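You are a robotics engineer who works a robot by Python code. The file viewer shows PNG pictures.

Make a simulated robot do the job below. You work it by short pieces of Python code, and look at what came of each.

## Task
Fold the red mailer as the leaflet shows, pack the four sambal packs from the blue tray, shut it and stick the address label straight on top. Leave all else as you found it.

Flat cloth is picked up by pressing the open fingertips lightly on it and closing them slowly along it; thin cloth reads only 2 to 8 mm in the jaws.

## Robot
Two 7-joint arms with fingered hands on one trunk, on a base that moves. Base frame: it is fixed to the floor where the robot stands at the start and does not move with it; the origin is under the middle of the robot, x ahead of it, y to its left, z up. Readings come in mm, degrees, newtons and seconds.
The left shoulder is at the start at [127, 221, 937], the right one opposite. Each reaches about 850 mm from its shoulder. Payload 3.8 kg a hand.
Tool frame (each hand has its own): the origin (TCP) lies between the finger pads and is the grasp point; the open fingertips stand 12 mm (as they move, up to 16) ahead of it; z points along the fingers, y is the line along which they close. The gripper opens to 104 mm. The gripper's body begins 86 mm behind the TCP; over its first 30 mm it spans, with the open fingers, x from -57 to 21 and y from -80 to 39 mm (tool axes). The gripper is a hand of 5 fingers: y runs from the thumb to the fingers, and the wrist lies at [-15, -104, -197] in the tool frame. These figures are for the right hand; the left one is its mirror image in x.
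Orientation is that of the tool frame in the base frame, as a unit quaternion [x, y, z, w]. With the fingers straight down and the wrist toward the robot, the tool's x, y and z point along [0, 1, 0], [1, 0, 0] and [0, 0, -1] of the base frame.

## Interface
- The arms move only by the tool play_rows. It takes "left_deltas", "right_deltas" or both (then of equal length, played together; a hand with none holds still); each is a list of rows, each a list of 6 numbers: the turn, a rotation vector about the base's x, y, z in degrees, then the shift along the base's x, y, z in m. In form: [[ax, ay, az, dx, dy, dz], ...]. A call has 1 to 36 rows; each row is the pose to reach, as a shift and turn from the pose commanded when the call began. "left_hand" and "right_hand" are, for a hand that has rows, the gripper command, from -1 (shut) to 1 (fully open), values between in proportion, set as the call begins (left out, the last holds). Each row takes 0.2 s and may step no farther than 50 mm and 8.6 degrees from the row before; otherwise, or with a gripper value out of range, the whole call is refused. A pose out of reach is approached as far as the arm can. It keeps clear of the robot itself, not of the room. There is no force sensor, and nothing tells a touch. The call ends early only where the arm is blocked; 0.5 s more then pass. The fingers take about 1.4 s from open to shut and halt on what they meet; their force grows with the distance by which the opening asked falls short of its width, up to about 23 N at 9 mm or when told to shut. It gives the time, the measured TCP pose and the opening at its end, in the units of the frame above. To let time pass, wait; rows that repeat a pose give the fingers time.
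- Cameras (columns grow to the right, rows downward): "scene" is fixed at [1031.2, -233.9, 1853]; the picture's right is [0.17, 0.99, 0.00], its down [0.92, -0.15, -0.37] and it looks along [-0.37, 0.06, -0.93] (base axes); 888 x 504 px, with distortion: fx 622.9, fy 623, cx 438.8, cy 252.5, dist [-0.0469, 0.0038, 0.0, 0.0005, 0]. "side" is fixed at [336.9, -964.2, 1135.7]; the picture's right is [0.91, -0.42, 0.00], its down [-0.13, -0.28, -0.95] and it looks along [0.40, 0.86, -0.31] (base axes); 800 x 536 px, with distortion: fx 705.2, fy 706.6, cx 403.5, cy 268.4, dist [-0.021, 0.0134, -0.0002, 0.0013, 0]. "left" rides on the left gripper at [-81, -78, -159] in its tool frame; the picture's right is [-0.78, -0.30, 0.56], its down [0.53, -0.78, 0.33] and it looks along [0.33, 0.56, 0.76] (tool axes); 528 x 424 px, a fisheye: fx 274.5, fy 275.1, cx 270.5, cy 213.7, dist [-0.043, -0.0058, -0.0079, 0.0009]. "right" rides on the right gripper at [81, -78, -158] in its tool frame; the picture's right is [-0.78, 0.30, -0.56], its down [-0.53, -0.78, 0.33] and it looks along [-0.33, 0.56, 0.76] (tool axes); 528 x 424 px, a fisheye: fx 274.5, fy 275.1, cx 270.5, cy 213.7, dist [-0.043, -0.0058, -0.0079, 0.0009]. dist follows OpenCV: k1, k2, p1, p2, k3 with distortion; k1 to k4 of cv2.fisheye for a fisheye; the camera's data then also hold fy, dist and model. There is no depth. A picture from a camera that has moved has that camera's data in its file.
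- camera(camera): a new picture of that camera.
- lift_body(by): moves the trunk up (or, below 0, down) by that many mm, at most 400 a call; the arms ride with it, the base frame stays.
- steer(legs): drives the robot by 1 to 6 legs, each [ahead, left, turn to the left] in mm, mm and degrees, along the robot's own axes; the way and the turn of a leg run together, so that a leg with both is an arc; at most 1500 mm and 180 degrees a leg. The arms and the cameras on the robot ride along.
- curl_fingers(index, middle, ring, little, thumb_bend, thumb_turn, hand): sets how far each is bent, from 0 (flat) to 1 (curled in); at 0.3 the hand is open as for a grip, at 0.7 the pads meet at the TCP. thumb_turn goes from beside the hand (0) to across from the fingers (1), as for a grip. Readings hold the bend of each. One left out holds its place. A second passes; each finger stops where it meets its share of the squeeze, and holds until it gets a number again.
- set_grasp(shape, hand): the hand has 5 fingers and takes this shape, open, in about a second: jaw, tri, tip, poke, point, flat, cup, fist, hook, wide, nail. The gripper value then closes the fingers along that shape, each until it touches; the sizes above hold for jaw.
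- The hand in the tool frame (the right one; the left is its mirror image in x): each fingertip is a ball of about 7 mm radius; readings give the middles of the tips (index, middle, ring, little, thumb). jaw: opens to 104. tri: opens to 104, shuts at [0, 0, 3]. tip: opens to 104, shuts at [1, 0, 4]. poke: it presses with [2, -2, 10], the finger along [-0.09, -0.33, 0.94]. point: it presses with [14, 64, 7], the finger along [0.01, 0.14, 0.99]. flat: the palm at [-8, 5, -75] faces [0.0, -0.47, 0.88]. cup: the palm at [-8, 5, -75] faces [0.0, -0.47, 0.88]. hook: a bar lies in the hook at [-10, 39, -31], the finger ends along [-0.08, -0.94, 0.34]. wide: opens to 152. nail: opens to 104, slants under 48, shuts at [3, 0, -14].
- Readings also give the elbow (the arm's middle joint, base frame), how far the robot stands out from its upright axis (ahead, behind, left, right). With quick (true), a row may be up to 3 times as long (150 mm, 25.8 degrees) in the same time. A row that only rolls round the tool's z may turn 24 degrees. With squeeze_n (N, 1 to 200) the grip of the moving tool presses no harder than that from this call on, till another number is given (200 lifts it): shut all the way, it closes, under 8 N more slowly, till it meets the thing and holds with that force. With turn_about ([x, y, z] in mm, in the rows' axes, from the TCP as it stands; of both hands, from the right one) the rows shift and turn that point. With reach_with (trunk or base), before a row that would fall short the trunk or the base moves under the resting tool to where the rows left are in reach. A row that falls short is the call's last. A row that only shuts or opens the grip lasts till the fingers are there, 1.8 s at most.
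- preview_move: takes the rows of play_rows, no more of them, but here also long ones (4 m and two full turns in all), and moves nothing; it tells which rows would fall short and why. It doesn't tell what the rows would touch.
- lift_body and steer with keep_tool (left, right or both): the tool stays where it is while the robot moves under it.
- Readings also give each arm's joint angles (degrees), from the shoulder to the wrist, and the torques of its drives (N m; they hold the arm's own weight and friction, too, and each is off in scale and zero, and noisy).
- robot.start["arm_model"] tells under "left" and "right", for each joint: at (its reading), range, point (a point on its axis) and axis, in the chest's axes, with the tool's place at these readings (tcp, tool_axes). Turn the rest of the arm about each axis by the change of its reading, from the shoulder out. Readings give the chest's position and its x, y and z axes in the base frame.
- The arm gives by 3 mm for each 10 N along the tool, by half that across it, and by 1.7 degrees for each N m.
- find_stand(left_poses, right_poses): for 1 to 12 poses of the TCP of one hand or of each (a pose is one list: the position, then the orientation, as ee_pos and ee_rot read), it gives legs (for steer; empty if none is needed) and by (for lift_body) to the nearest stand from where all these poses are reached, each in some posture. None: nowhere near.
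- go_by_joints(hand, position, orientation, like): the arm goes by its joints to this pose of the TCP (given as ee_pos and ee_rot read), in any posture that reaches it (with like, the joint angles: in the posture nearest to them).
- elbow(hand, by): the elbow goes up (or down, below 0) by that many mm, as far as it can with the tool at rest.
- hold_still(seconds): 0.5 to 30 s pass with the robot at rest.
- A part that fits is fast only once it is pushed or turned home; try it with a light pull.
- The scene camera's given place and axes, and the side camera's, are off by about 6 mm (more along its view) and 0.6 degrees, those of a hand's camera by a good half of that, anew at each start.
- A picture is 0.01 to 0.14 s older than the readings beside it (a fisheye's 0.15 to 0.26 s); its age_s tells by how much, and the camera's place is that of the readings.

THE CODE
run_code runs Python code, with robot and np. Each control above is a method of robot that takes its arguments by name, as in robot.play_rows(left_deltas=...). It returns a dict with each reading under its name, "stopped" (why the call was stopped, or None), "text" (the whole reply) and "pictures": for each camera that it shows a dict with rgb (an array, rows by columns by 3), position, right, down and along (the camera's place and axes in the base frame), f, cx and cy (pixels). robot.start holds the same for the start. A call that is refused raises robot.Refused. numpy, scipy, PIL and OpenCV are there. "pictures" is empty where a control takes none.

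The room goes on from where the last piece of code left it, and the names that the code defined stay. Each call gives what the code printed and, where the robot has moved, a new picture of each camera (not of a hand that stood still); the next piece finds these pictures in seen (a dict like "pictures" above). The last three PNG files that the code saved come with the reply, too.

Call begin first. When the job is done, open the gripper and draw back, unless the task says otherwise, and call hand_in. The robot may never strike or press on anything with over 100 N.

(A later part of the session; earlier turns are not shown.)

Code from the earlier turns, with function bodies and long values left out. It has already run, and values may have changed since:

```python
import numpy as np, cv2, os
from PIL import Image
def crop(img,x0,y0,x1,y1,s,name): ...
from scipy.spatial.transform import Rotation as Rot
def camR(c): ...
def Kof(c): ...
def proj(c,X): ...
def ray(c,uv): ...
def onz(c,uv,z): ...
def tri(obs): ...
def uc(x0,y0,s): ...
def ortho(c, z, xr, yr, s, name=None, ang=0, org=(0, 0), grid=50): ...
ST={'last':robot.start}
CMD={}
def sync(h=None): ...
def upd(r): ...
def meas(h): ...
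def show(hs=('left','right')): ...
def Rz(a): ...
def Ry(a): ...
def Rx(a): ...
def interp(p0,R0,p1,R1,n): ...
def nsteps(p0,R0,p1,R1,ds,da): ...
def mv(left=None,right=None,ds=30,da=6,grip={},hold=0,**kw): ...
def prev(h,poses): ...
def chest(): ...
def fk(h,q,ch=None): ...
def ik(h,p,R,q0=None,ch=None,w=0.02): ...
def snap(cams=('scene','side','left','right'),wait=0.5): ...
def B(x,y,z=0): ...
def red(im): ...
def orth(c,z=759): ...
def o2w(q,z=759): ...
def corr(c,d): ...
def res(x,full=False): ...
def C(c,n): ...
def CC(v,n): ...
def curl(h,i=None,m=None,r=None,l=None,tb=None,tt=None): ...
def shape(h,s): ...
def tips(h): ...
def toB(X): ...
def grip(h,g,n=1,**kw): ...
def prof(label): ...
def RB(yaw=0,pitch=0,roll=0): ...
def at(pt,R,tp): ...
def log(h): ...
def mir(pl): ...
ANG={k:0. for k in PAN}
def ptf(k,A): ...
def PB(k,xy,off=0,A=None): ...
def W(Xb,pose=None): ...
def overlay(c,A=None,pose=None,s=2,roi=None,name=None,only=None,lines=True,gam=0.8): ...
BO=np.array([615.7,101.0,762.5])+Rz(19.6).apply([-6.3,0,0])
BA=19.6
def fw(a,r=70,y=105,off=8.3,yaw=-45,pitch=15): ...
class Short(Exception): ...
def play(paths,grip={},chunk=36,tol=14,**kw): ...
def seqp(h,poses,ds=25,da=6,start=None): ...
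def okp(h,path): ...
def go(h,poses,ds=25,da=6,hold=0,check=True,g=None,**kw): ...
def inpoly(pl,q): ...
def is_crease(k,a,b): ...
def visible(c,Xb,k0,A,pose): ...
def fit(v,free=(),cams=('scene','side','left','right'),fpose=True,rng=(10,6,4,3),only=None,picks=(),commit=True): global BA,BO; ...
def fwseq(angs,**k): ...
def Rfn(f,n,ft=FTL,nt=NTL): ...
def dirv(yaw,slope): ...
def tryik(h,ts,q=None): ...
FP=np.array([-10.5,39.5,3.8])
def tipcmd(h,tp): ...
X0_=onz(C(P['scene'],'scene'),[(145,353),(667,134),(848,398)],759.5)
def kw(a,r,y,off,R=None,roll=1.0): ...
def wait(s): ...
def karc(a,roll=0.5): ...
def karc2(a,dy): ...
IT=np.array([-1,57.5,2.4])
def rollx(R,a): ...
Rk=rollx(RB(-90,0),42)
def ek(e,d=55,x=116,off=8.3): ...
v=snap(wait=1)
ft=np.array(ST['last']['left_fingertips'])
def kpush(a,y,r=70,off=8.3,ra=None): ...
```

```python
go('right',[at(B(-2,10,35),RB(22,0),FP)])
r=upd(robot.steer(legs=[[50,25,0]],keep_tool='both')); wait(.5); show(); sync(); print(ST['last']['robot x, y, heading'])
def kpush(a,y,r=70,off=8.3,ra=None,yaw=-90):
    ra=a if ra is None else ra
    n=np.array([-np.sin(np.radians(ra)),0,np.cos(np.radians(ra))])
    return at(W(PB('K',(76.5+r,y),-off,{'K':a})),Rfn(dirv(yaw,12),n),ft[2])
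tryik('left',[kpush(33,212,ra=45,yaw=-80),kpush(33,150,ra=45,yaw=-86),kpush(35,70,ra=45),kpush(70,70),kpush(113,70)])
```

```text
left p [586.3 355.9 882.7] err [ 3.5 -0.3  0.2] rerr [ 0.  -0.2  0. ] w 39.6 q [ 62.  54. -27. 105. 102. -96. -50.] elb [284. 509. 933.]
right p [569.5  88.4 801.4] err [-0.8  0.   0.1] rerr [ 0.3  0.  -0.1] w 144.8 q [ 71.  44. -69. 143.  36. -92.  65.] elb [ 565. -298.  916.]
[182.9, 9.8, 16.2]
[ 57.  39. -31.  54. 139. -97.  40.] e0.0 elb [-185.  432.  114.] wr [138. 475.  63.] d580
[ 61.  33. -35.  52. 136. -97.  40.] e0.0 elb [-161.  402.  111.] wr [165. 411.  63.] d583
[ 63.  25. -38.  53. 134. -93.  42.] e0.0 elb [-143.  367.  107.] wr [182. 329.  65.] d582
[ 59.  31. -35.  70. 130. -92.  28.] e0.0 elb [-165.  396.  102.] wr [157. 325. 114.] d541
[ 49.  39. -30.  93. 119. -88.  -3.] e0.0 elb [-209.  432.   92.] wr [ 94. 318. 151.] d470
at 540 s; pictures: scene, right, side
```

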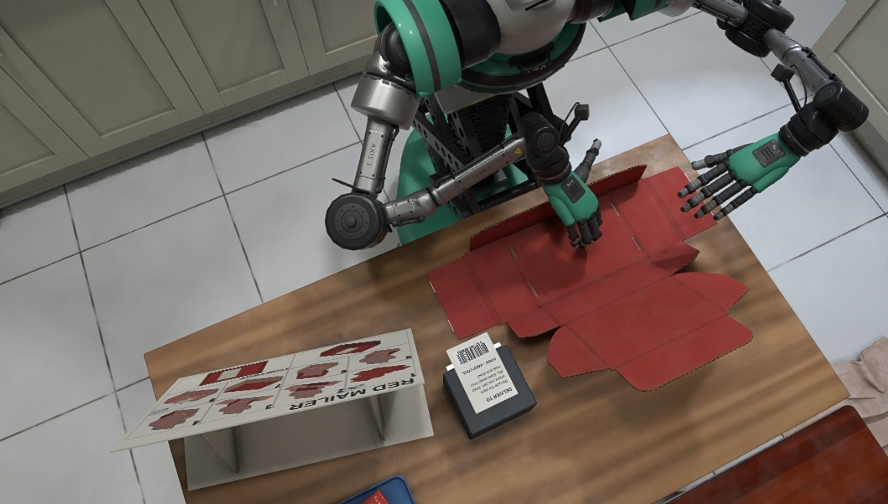

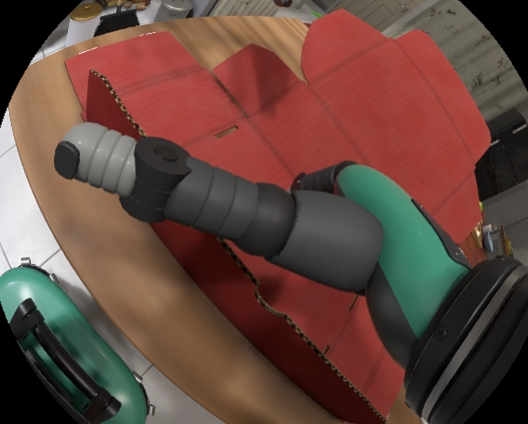

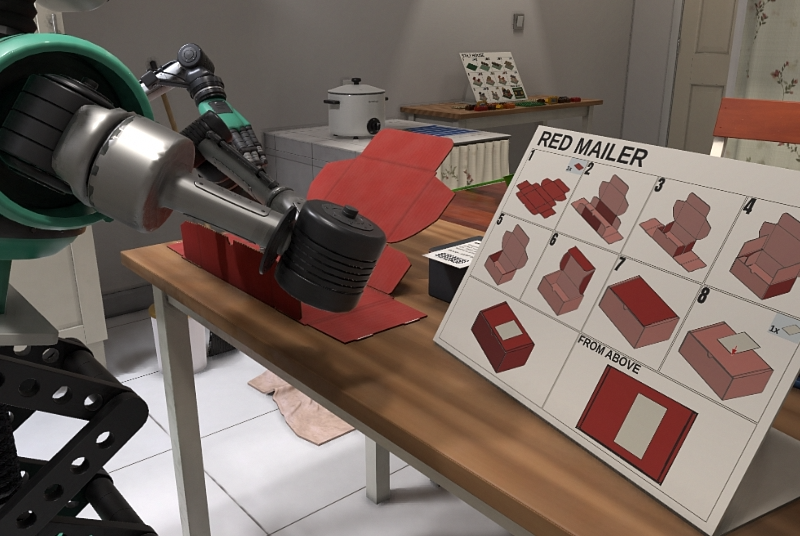

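```python
go('right',[at(B(0,10,20),RB(22,0),FP)]); go('right',[at(B(0,10,-5),RB(22,0),FP)],ds=7,hold=1); log('right')
t1=kpush(35,222,ra=45,yaw=-80); up=np.array([0,0,70.])
go('left',[at(B(110,225,130),Rfn(dirv(-80,15),[0,0,-1]),ft[2]),at(B(120,225,120),Rfn(dirv(-80,12),[-1,0,0]),ft[2]),(t1[0]+up,t1[1])]); 
go('left',[t1,kpush(35,150,ra=45,yaw=-86),kpush(37,75,ra=45)],ds=15); log('left')
go('left',[kpush(a,72,ra=max(a,45)) for a in (45,55,65,75,85)],ds=7,hold=1); log('left'); log('right')
v=snap(); ANG['K']=82; fit(v,['eKL','K','lid'],rng=(16,10,6,4,3))
overlay(CC(v,'scene'),roi=(420,130,820,470),s=2,name='a.png')
```

```text
cmd [-40.6   4.9  -1.2] err [ 1.2  1.9 11.2] tipz [ 7.8  7.9 11.  23.7 98.9] ft [  6.   34.2   3.4 -11.   37.7   3.3 106.5 -46.6 -90.2] tq [ 1.7  6.3 -1.7 -1.4  1.3 -0.7 -0.2]
cmd [118.  122.9 106.1] err [-3.7 -0.6  0.7] tipz [50.9 39.4 35.1 22.1 82.2] ft [-11.7  95.8 -23.7  10.9  97.9 -11.2 -40.9  57.1 -48.2] tq [10.9  1.8  7.7  6.4  0.9 -0.1 -0.2]
cmd [ 37.6 125.3 114.1] err [-2.8 -0.2  1.1] tipz [107.2  84.   67.8  52.3 144.5] ft [-11.7  95.8 -23.7  10.9  97.9 -11.2 -39.9  56.8 -48.2] tq [ 9.9  1.7  8.   6.2  1.  -0.1 -0.2]
cmd [-40.6   4.9  -1.2] err [ 0.7  1.8 11.2] tipz [ 8.   8.  11.3 24.  98.5] ft [  6.   34.2   3.4 -11.1  38.6   3.6 106.5 -46.6 -90.2] tq [ 2.5  5.1 -1.  -2.   1.1 -0.6 -0.2]
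fit: d [0.2 1.7] BO [612.4  96.6] BA 15.1 {'eKL': 6.6, 'K': 85.0, 'lid': -1.0} {'eKL': 50, 'K': 0, 'lid': 0} med 0.54
at 555 s; pictures: scene, right, left, side, a.png
```

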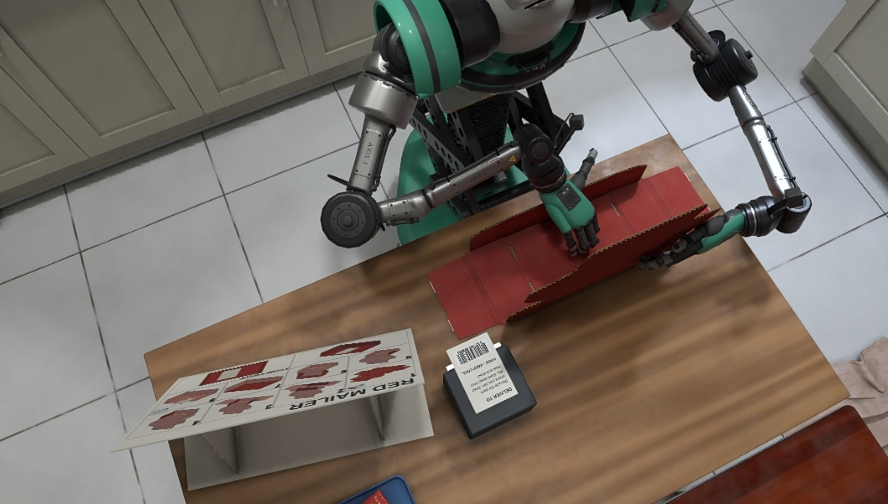

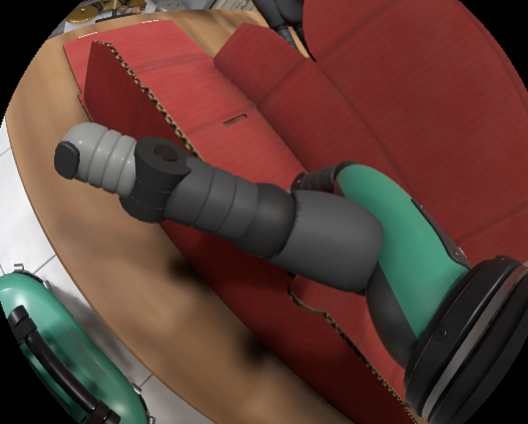

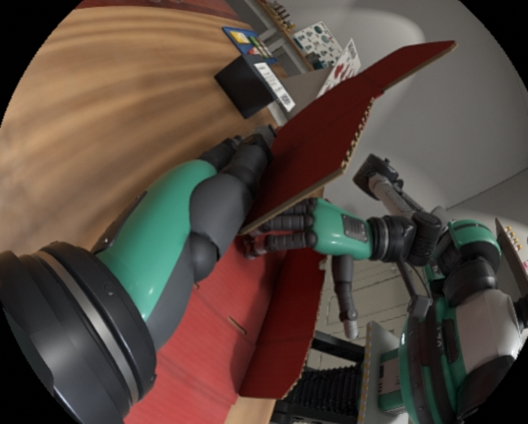

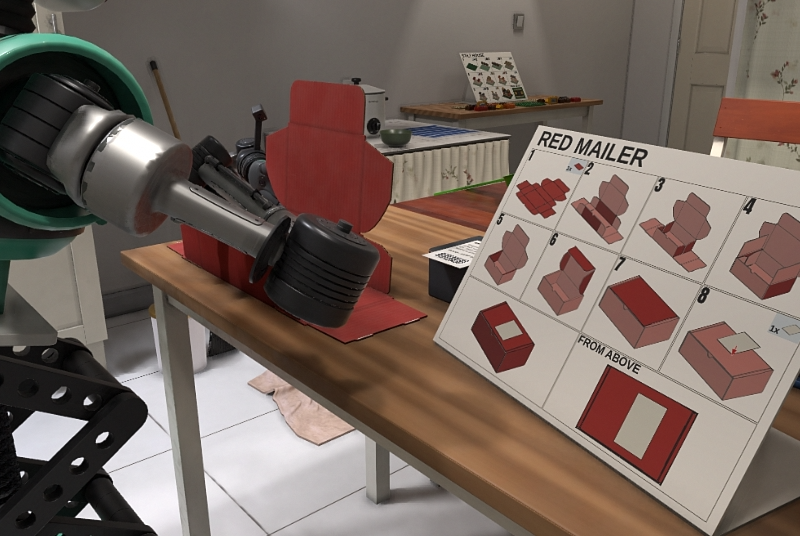

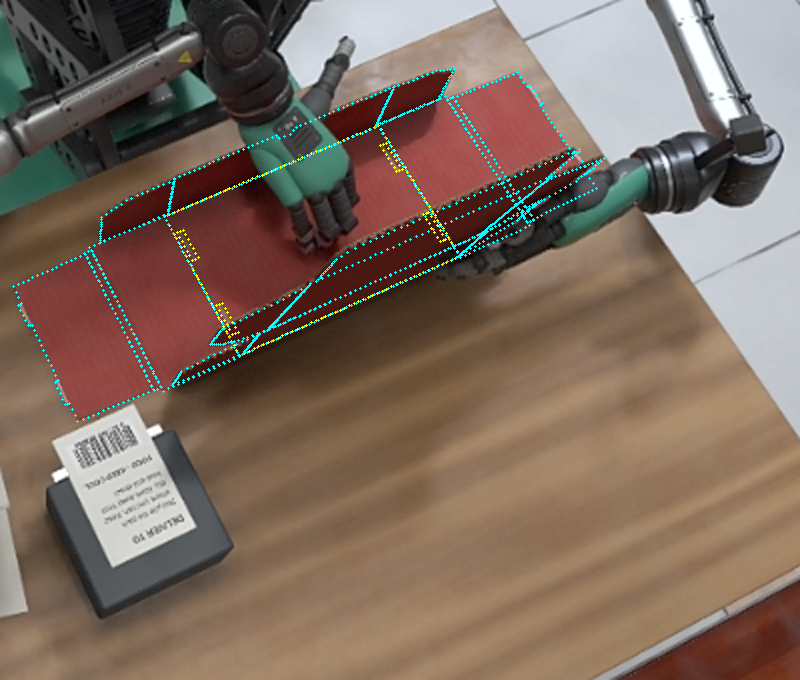

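```python
go('left',[kpush(a,72) for a in (92,99,106,112)],ds=7,hold=1); log('left'); log('right')
v1=snap(); ANG['K']=111; fit(v1,['eKL','K','lid'],rng=(16,10,6,4,3))
overlay(CC(v1,'left'),s=1.5,name='b.png')
wait(30)
go('left',[kpush(a,72) for a in (100,88,76)],ds=7,hold=1,check=False)
v=snap(wait=1); ANG['K']=88; fit(v,['eKL','K','lid','F'],rng=(16,10,6,4,3))
```

```text
cmd [ -4.9 131.   86.4] err [-1.6 -0.8  1.4] tipz [112.4  86.8  70.4  55.4 146.6] ft [-11.7  95.8 -23.7  10.9  97.9 -11.2 -39.9  56.8 -48.2] tq [ 7.   3.6  6.8  5.6  0.6 -1.2 -0.1]
cmd [-40.8   3.1  -1.2] err [ 0.7  1.8 11.6] tipz [ 8.4  8.4 11.7 24.4 98.9] ft [  6.   34.2   3.4 -11.1  38.6   3.6 106.5 -46.6 -90.2] tq [ 1.9  6.5 -1.7 -1.9  1.2 -0.8 -0.2]
fit: d [-0.  -0.9] BO [612.6  95.7] BA 15.0 {'eKL': 5.8, 'K': 111.5, 'lid': 0.3} {'eKL': 44, 'K': 0, 'lid': 0} med 0.52
fit: d [-0.1  1.4] BO [612.1  97. ] BA 15.2 {'eKL': 7.1, 'K': 87.1, 'lid': -0.6, 'F': 88.7} {'eKL': 53, 'K': 0, 'lid': 0, 'F': 73} med 0.53
at 592 s; pictures: scene, left, side, b.png
```

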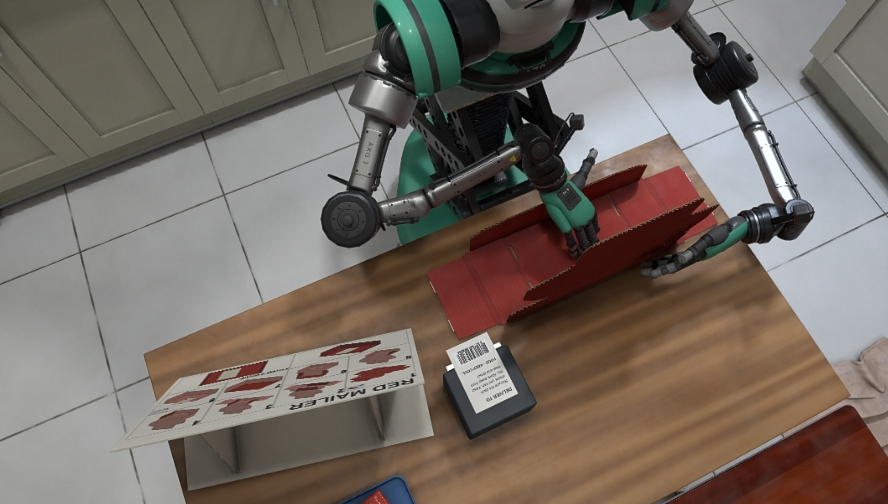

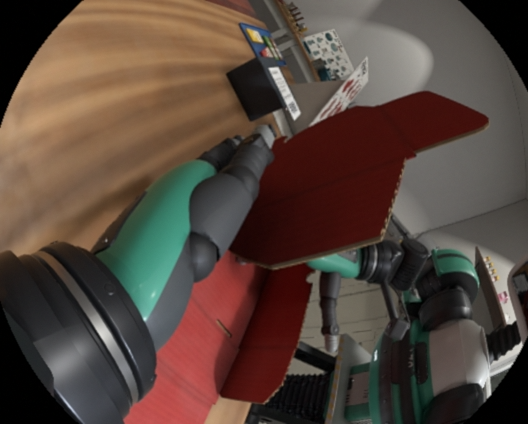

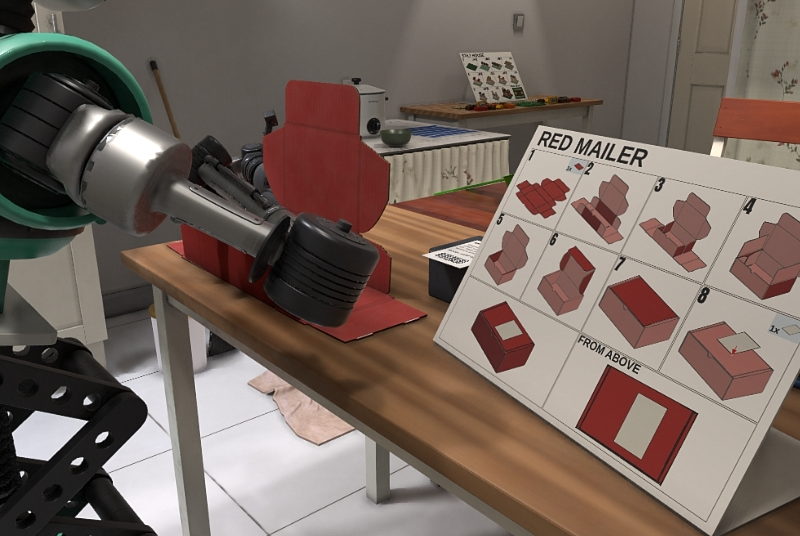

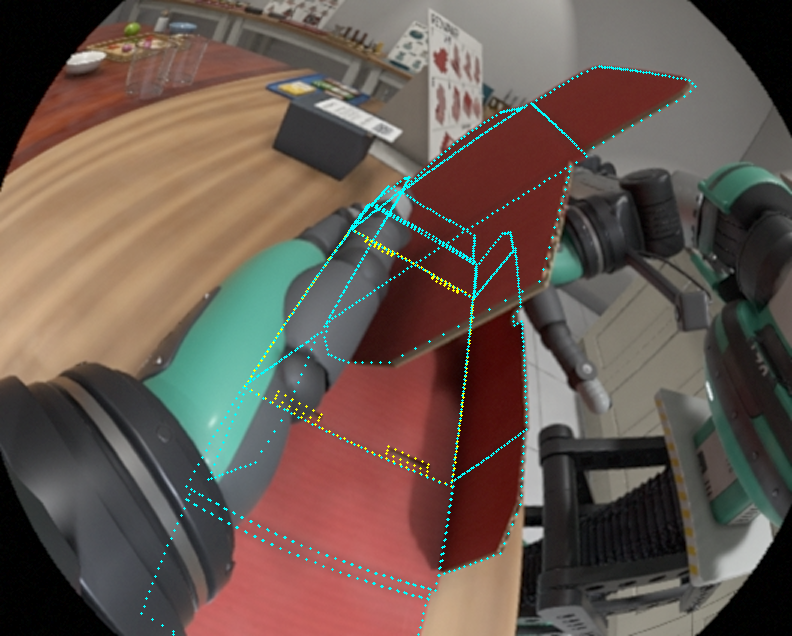

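```python
t1=kpush(76,225)
go('left',[t1,(t1[0]+[0,0,50],t1[1]),at(B(100,230,110),Rfn(dirv(-85,25),[0,0,-1]),ft[2])])
shape('left','point'); wait(1.5); print(ST['last']['left_fingertips'])
PI={'left':np.array(ST['last']['left_fingertips'][0])}
def ear(h,k,e,yaw,pitch=30,d=57,z=28,off=8.3):
    sg=1 if k[-1]=='L' else -1; fx=(76.5+z)*(1 if k[1]=='K' else -1)
    return at(W(PB(k,(fx,sg*(115+d)),-off,{k:e})),RB(yaw,pitch),PI[h])
t=ear('left','eKL',-12,-85)
go('left',[(t[0]+Rz(BA).apply([0,45,40]),t[1]),(t[0]+Rz(BA).apply([0,35,0]),t[1]),t])
go('left',[ear('left','eKL',e,-85+max(0,min(20,(e-20)/3))) for e in range(0,101,10)]+[ear('left','eKL',108,-65)],ds=8,hold=1); log('left')
v1=snap(); ANG['eKL']=108; fit(v1,['eKL','K','lid'],rng=(16,10,6,4,3))
wait(8)
go('left',[ear('left','eKL',e,-65) for e in (95,80,65)],ds=8,hold=1,check=False)
v=snap(); ANG['eKL']=86; fit(v,['eKL','K','lid'],rng=(16,10,6,4,3))
Image.fromarray(np.hstack([overlay(CC(v,n),s=1.4) for n in ('left','right')])).save('a.png')
```

```text
[[-13.4, 62.7, 0.2], [10.0, -6.9, -56.9], [24.6, -9.5, -63.2], [36.6, -9.1, -67.1], [-17.3, 30.3, -26.4]]
cmd [ 10.4 160.2  -1.5] err [-3.9  0.5  0.7] tipz [31.2 44.8 48.9 52.5 37.3] ft [-13.1  63.2  -0.1  10.   -6.9 -56.9 -17.3  30.3 -26.4] tq [ 4.6  5.8  9.   6.1  0.5  0.9 -0.1]
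fit: d [ 0.1 -0.1] BO [612.2  96.9] BA 15.2 {'eKL': 109.8, 'K': 85.4, 'lid': -0.5} {'eKL': 67, 'K': 0, 'lid': 0} med 0.51
fit: d [0.1 0.2] BO [612.3  97.1] BA 15.2 {'eKL': 84.9, 'K': 83.2, 'lid': -0.8} {'eKL': 79, 'K': 0, 'lid': 0} med 0.49
at 618 s; pictures: scene, left, side, a.png
```

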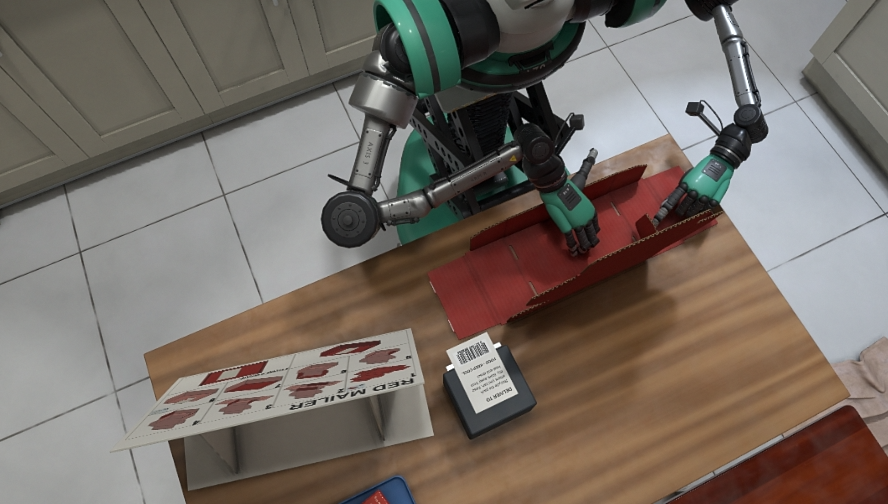

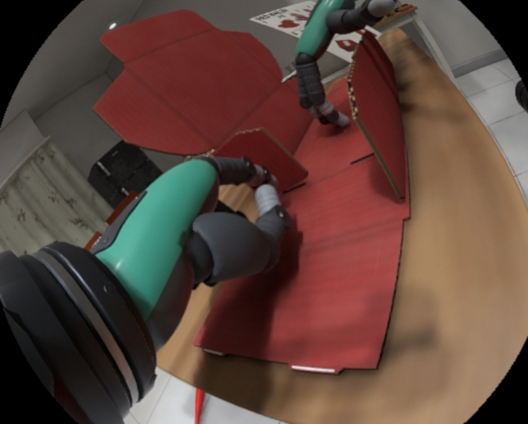

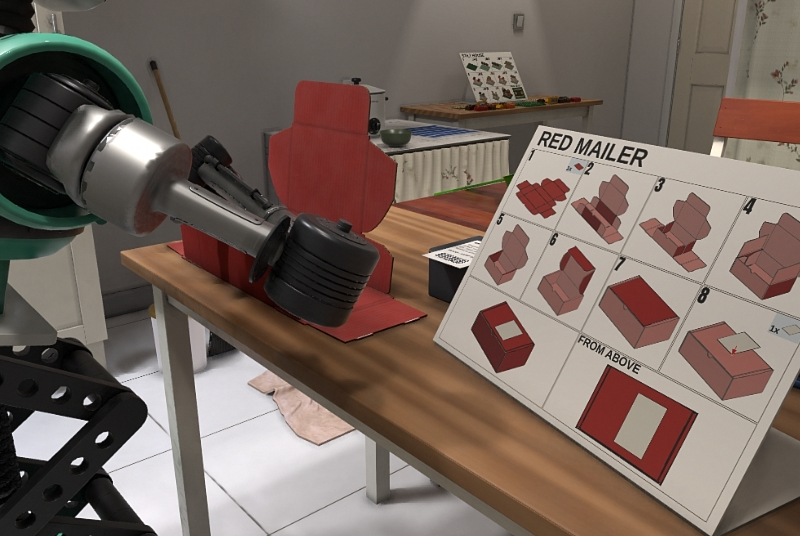

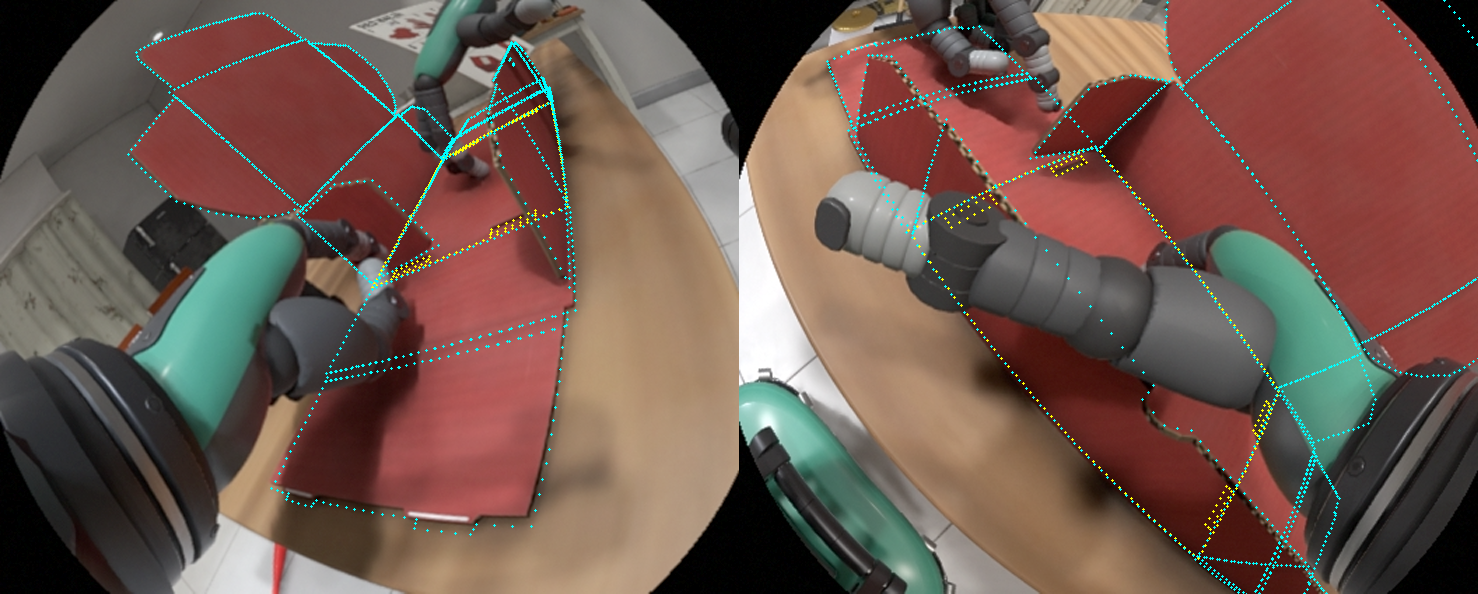

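```python
p,R=CMD['left']
go('left',[(p+Rz(BA).apply([-20,60,10]),R)],ds=15)
for i in range(3):
    v=snap(wait=1 if i==0 else 20); fit(v,['eKL','K','lid','F','dL','dR','eKR'],rng=(6,4,3))
```

```text
fit: d [-0.1  0.4] BO [612.   97.5] BA 15.2 {'eKL': 85.4, 'K': 82.7, 'lid': -0.2, 'F': 87.9, 'dL': 3.7, 'dR': -0.2, 'eKR': 0.6} {'eKL': 82, 'K': 0, 'lid': 0, 'F': 86, 'dL': 92, 'dR': 102, 'eKR': 72} med 0.54
fit: d [0.1 0.2] BO [612.1  97.7] BA 15.2 {'eKL': 85.4, 'K': 82.7, 'lid': -0.2, 'F': 87.3, 'dL': 3.9, 'dR': -0.5, 'eKR': 0.6} {'eKL': 83, 'K': 0, 'lid': 0, 'F': 89, 'dL': 93, 'dR': 102, 'eKR': 72} med 0.51
fit: d [-0.1  0.1] BO [612.   97.7] BA 15.2 {'eKL': 85.6, 'K': 82.6, 'lid': -0.1, 'F': 87.4, 'dL': 4.1, 'dR': -0.3, 'eKR': 0.5} {'eKL': 84, 'K': 0, 'lid': 0, 'F': 90, 'dL': 95, 'dR': 102, 'eKR': 71} med 0.52
at 661 s; pictures: scene, left, side
```

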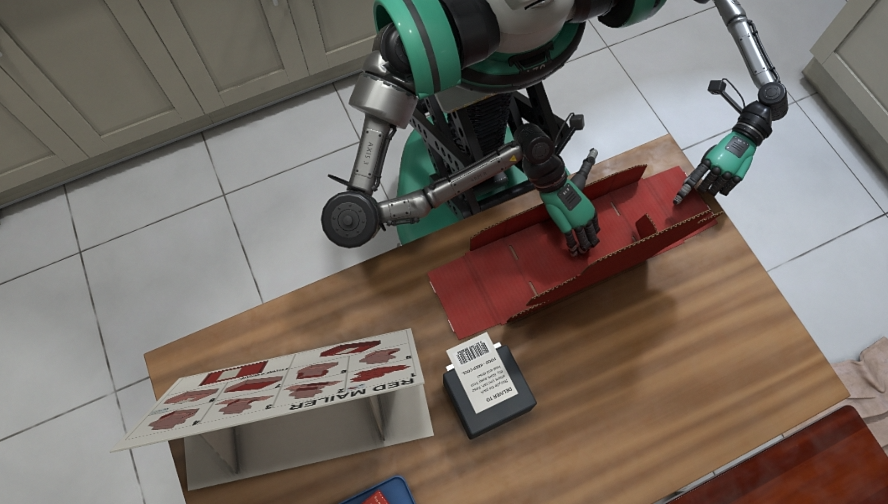

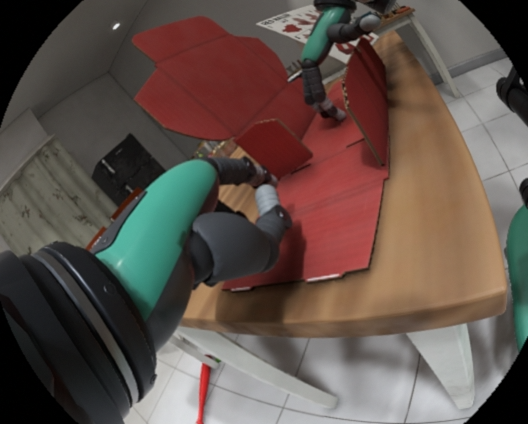

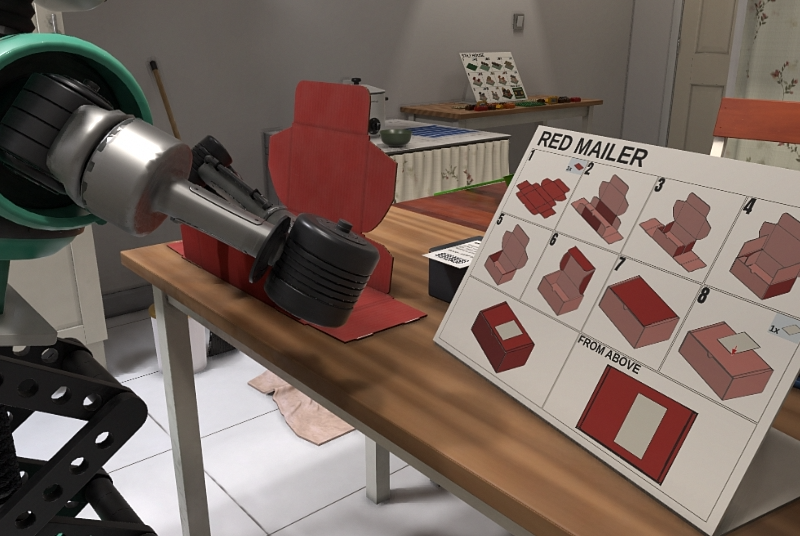

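```python
Rp=RB(-98,45)
def kp(a,y=98,r=66): return at(W(PB('K',(76.5+r,y),-8.3,{'K':a})),Rp,PI['left'])
go('left',[at(B(30,225,50),RB(-80,35),PI['left']),at(B(110,215,60),Rp,PI['left']),kp(68,150),kp(68),kp(80),kp(88),kp(96)],ds=15,hold=1); log('left')
v1=snap(); ANG['K']=93; fit(v1,['eKL','K','lid','dL'],rng=(10,6,4,3))
wait(60)
go('left',[kp(90),kp(85),kp(80),kp(74)],ds=3,check=False)
v=snap(); ANG['K']=86; fit(v,['eKL','K','lid','dL'],rng=(10,6,4,3))
```

```text
cmd [ 97.3 140.2  21.1] err [-0.6 -0.6  0.6] tipz [64.7 57.  59.6 62.6 61.9] ft [ -9.9  61.1   0.3  10.   -6.9 -56.9 -17.3  30.3 -26.4] tq [ 8.9  1.7  5.8  8.2  1.1 -1.  -0. ]
fit: d [-0.1 -0.3] BO [611.9  97.3] BA 15.2 {'eKL': 85.4, 'K': 92.1, 'lid': 0.2, 'dL': 3.3} {'eKL': 65, 'K': 0, 'lid': 0, 'dL': 84} med 0.51
fit: d [-1.3  0.6] BO [610.5  97.6] BA 16.2 {'eKL': 85.7, 'K': 86.2, 'lid': -0.5, 'dL': 1.7} {'eKL': 77, 'K': 0, 'lid': 0, 'dL': 61} med 0.52
at 729 s; pictures: scene, left, side
```

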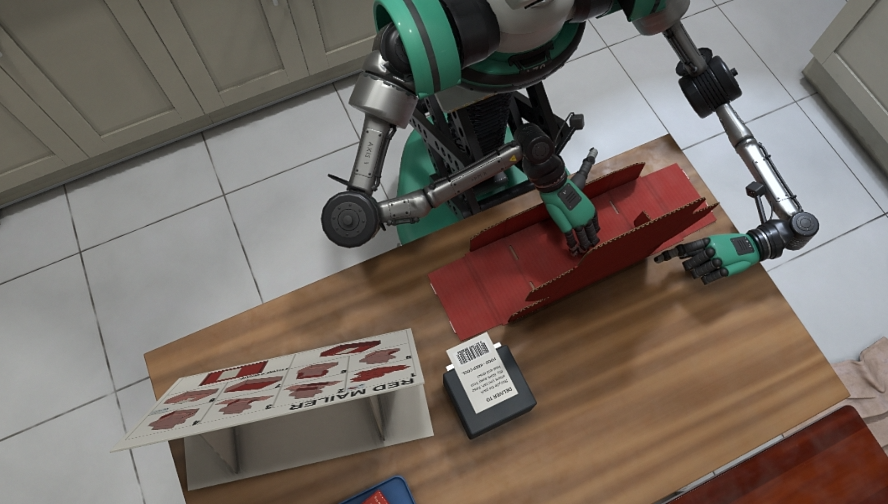

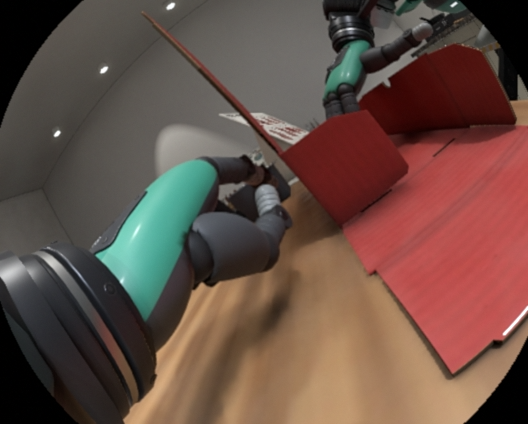

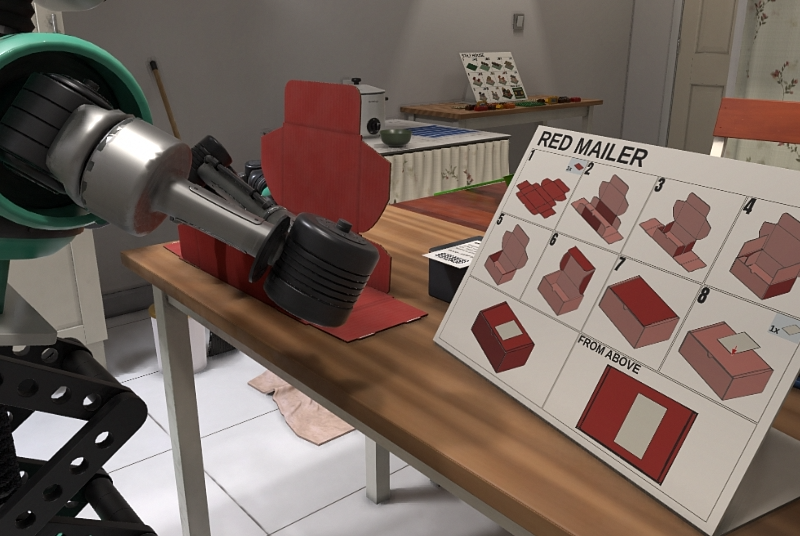

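```python
go('left',[kp(72,200),at(B(90,240,70),Rp,PI['left']),at(B(-60,240,70),RB(-95,30),PI['left'])],ds=25)
v=snap(); fit(v,['F','eFL','K','eKL'],rng=(6,4,3))
t=ear('left','eFL',-14,-97)
go('left',[(t[0]+Rz(BA).apply([0,40,10]),t[1]),t])
go('left',[ear('left','eFL',e,-97+max(0,min(12,(e-20)/4))) for e in range(0,101,10)]+[ear('left','eFL',111,-85)],ds=8,hold=1); log('left')
v1=snap(); ANG['eFL']=110; fit(v1,['eFL','F','eKL'],rng=(16,10,6,4,3))
wait(10)
go('left',[ear('left','eFL',e,-85) for e in (95,80,65)],ds=8,hold=1,check=False)
v=snap(); ANG['eFL']=86; fit(v,['eFL','F','eKL','K'],rng=(16,10,6,4,3))
Image.fromarray(np.hstack([overlay(CC(v,n),s=1.4) for n in ('left','right')])).save('a.png')
```

```text
fit: d [-0.4 -0.6] BO [610.3  96.9] BA 16.2 {'F': 88.1, 'eFL': 1.4, 'K': 86.1, 'eKL': 85.2} {'F': 83, 'eFL': 112, 'K': 0, 'eKL': 59} med 0.51
cmd [-12.7 157.7  -2.5] err [-2.3 -0.6  1.5] tipz [30.5 44.8 49.  52.6 37. ] ft [-14.   61.9  -0.6  10.   -6.9 -56.9 -17.3  30.3 -26.4] tq [5.5 5.9 8.5 5.6 0.6 0.4 0. ]
fit: d [-0.3 -0. ] BO [610.   96.8] BA 16.2 {'eFL': 116.0, 'F': 88.5, 'eKL': 85.7} {'eFL': 70, 'F': 69, 'eKL': 43} med 0.51
fit: d [ 0.5 -0.5] BO [610.6  96.5] BA 16.2 {'eFL': 90.6, 'F': 85.5, 'eKL': 84.6, 'K': 86.7} {'eFL': 73, 'F': 88, 'eKL': 51, 'K': 0} med 0.53
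at 752 s; pictures: scene, left, side, a.png
```

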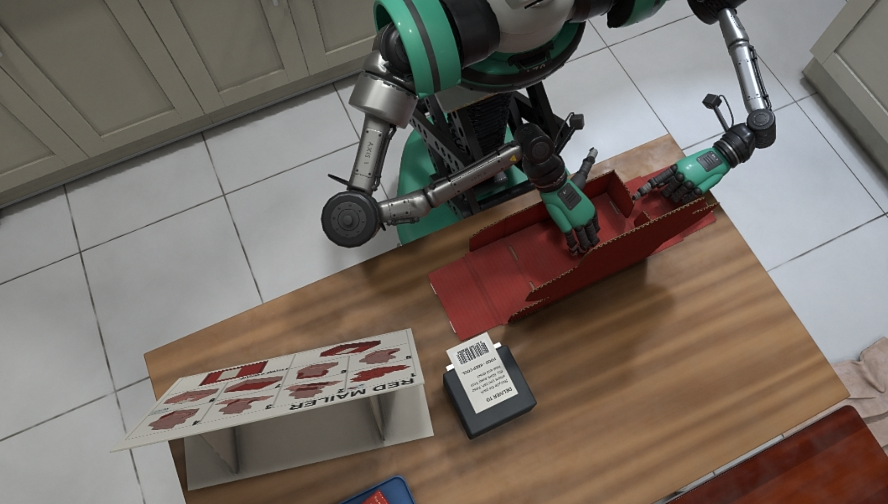

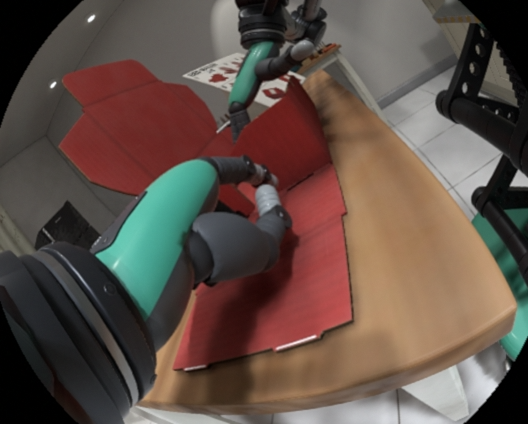

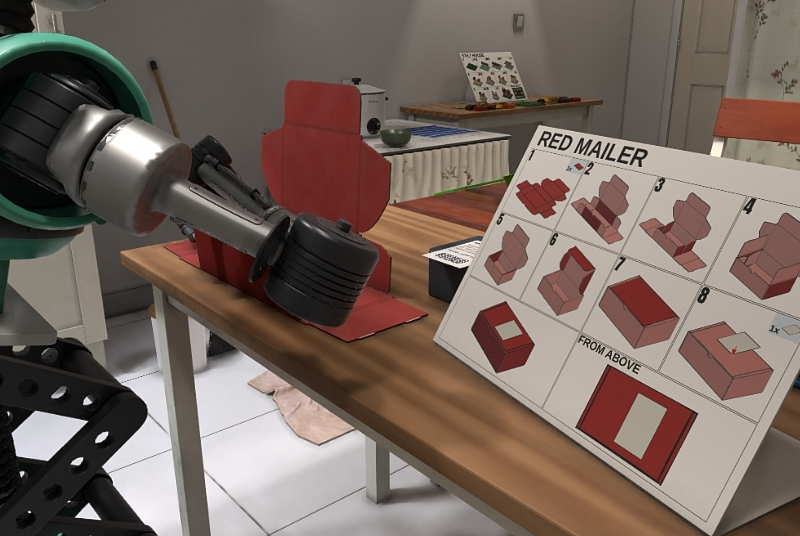

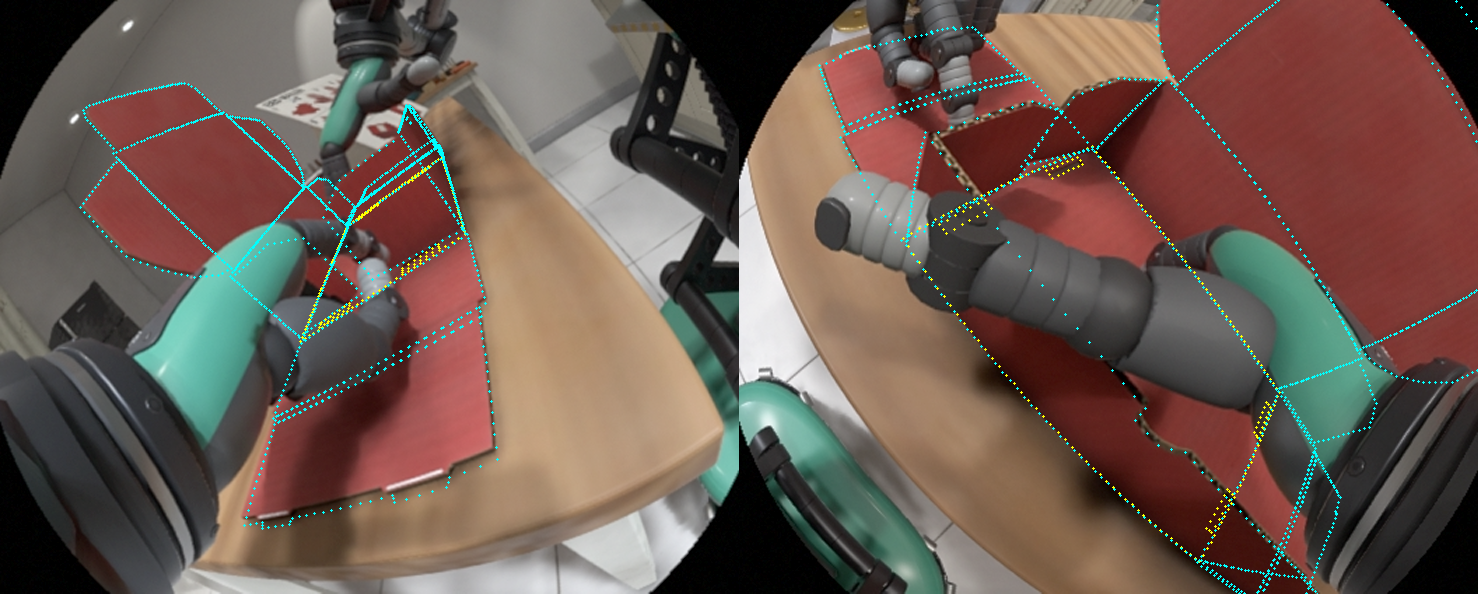

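```python
p,R=CMD['left']
go('left',[(p+Rz(BA).apply([-10,50,20]),R),(B(-20,260,130),RB(-70,15))])
go('right',[at(B(0,10,30),RB(22,0),FP)])
r=upd(robot.steer(legs=[[-100,0,0]],keep_tool='both')); wait(.5); sync()
go('right',[at(B(0,0,120),RB(22,0),FP),at(B(-20,-170,140),RB(50,5),FP)])
shape('left','jaw'); grip('left',0.3)
TO=BO.copy(); TA=15.2
print(Rz(-TA).apply(X0_-TO))
tryik('left',[(B(-80,0,130),RB(0,5)),(B(-80,0,55),RB(0,5)),(B(-68,79,55),RB(-30,5))])
go('left',[(B(-80,130,150),RB(-30,10)),(B(-86,10,135),RB(0,5))]); show()
v=snap(); fit(v,['eFL','F','eKL','K','eFR','eKR'],rng=(10,6,4,3))
```

```text
[[-140.2 -804.7   -3. ]
 [-143.5  300.8   -3. ]
 [ 454.7  300.2   -3. ]]
[-13. 147.  25. 136. 164.  15.  -2.] e129.0 elb [-300.  407.  480.] wr [-163.  201.  263.] d290
[-39. 147.  30. 137. 164.  45. -20.] e123.0 elb [-225.  405.  396.] wr [-202.  183.  155.] d283
[-21. 147.  20. 134. 164.  17. -31.] e49.3 elb [-275.  409.  458.] wr [-155.  222.  214.] d300
left hand would fall short: row 12, 13 (row 12: joint 2 at its end (1 is at the shoulder); short by 6.0 mm and 2.0 degrees; another posture of the arm reaches the last pose; with reach_with the robot looks for a place from which the rows are in reach)
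Traceback (most recent call last):
  File "code48", line 11, in <module>
    go('left',[(B(-80,130,150),RB(-30,10)),(B(-86,10,135),RB(0,5))]); show()
    ~~^^^^^^^^^^^^^^^^^^^^^^^^^^^^^^^^^^^^^^^^^^^^^^^^^^^^^^^^^^^^^^
  File "code19", line 36, in go
    if check and not okp(h,path): raise Short('preview')
                                  ^^^^^^^^^^^^^^^^^^^^^^
Short: preview
at 764 s; pictures: scene, right, left, side
```

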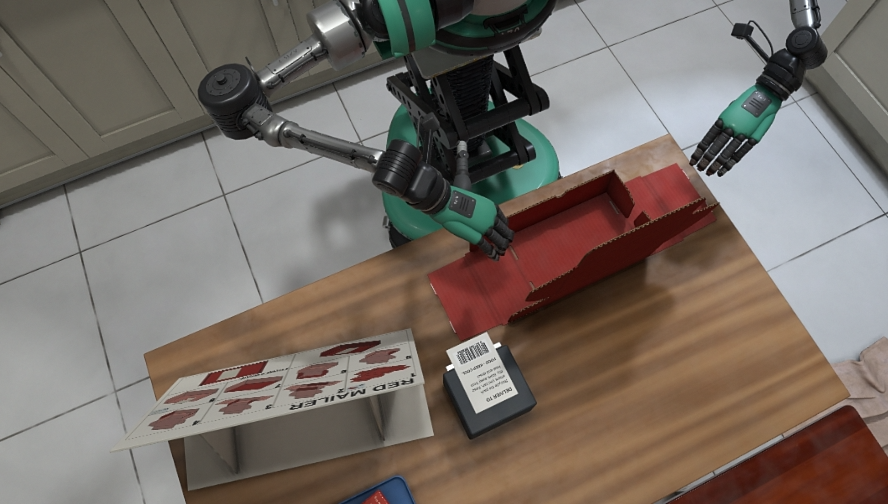

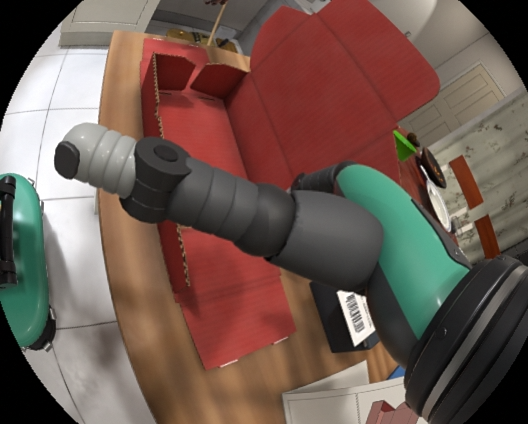

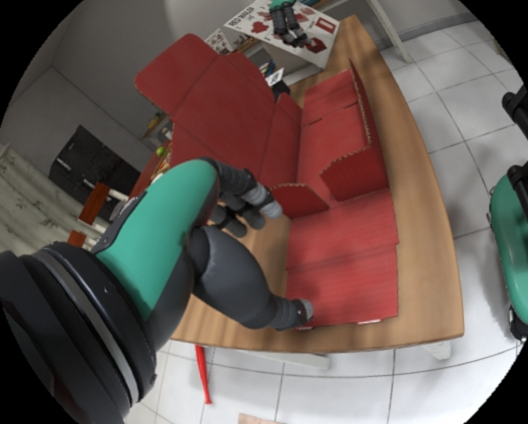

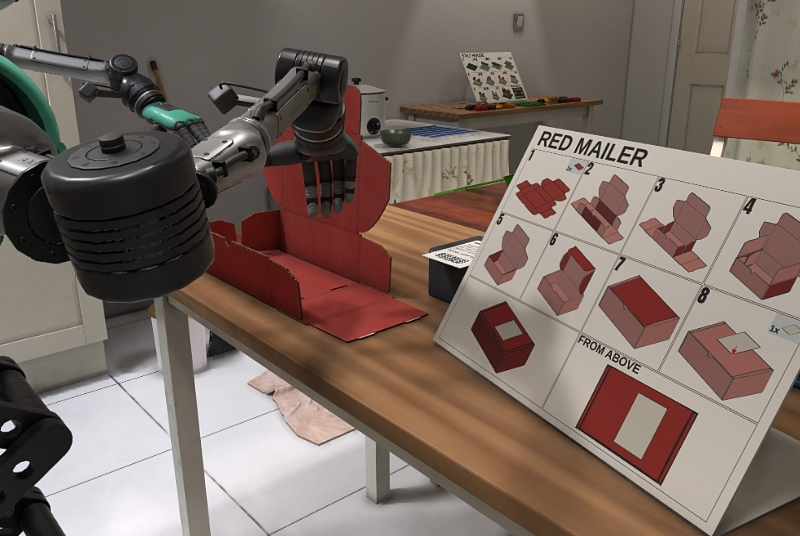

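```python
show()
q,e=ik('left',B(-30,260,150),RB(-45,10),q0=[50,50,-40,115,60,-70,20]); print(q,e,toB(fk('left',q)[2][3][0]))
def gbj(h,t,like):
    r=upd(robot.go_by_joints(hand=h,position=[float(x) for x in t[0]],orientation=[float(x) for x in t[1].as_quat()],like=[float(x) for x in like])); wait(.5); sync(h); CMD[h]=(np.array(t[0],float),t[1]) if np.linalg.norm(meas(h)[0]-t[0])<5 else CMD[h]; show(h)
def elb(h,by):
    r=upd(robot.elbow(hand=h,by=by)); wait(.5); show(h)
elb('left',-150)
```

```text
left p [515.8 340.5 893.3] err [-2.8 -0.6  1.5] rerr [ 0.  -0.1  0. ] w 68.9 q [-19. 110.  30. 107. 151. -47. -67.] elb [ 116.  504. 1115.]
right p [ 612.2 -103.9  903.8] err [-1.   0.5  1. ] rerr [ 0.   0.  -0.2] w 144.7 q [ 64.  83. -37. 123. 101. -62. -13.] elb [ 365. -462. 1020.]
[ 42.5  64.5  -7.8 122.4  86.  -72.5  -6.8] 0.015646967943777564 [-363.1  520.4  170.7]
left p [515.3 340.8 892.9] err [-3.3 -0.3  1.1] rerr [0. 0. 0.] w 68.9 q [-50. 101.  69. 108. 135. -54. -54.] elb [ 112.  515. 1048.]
at 767 s; pictures: scene, side
```

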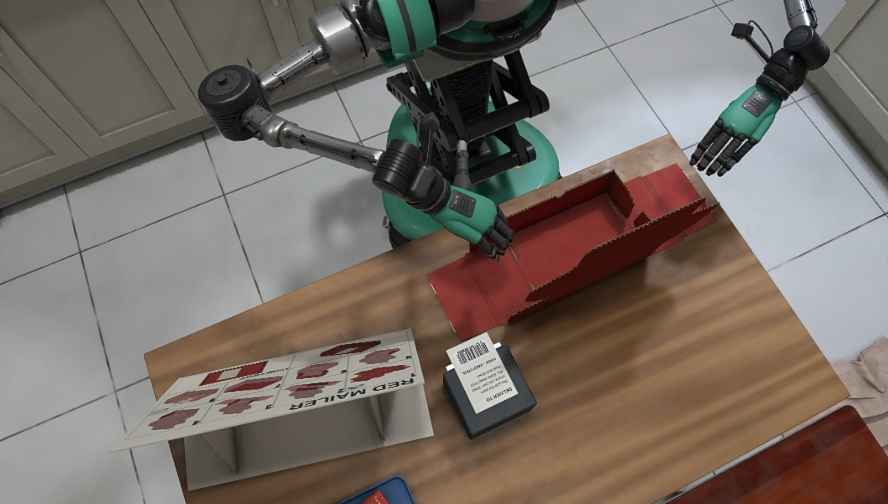

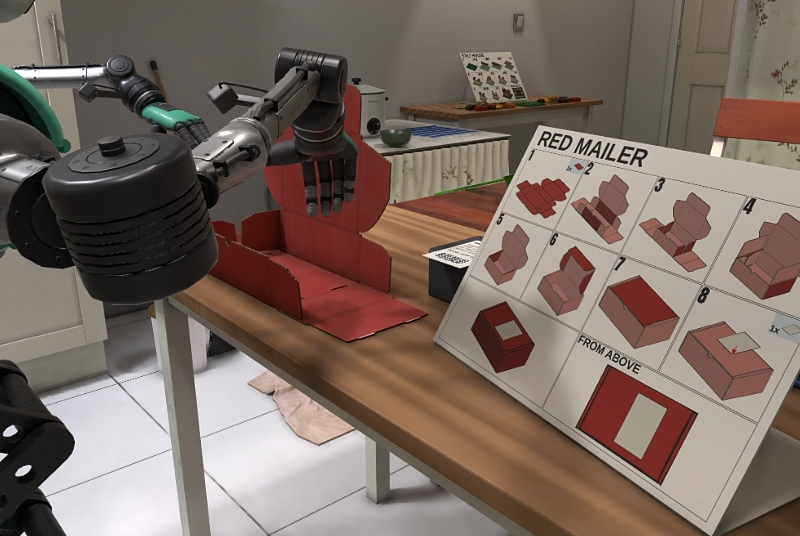

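```python
sync('left')
elb('left',90)
go('left',[(B(-20,380,170),RB(-50,10))])
t=(B(-20,380,170),RB(-40,10))
q,e=ik('left',*t,q0=[50,50,-30,110,70,-70,10]); print(q,e)
gbj('left',t,q)
```

```text
left p [516.2 340.1 892.1] err [ 0.9 -0.7 -0.8] rerr [0. 0. 0.] w 68.9 q [ -9. 115.  19. 108. 160. -46. -72.] elb [ 122.  495. 1134.]
[ 37.2  58.4  14.2 110.   87.1 -88.3 -19.6] 0.013459684566556
left p [485.7 456.2 932.6] err [0.1 0.4 0.1] rerr [ 0.2 -0.1  0. ] w 68.9 q [ 45.  98. -19. 110. 120. -53. -28.] elb [  40.  503. 1071.]
at 772 s; pictures: scene, left, side
```

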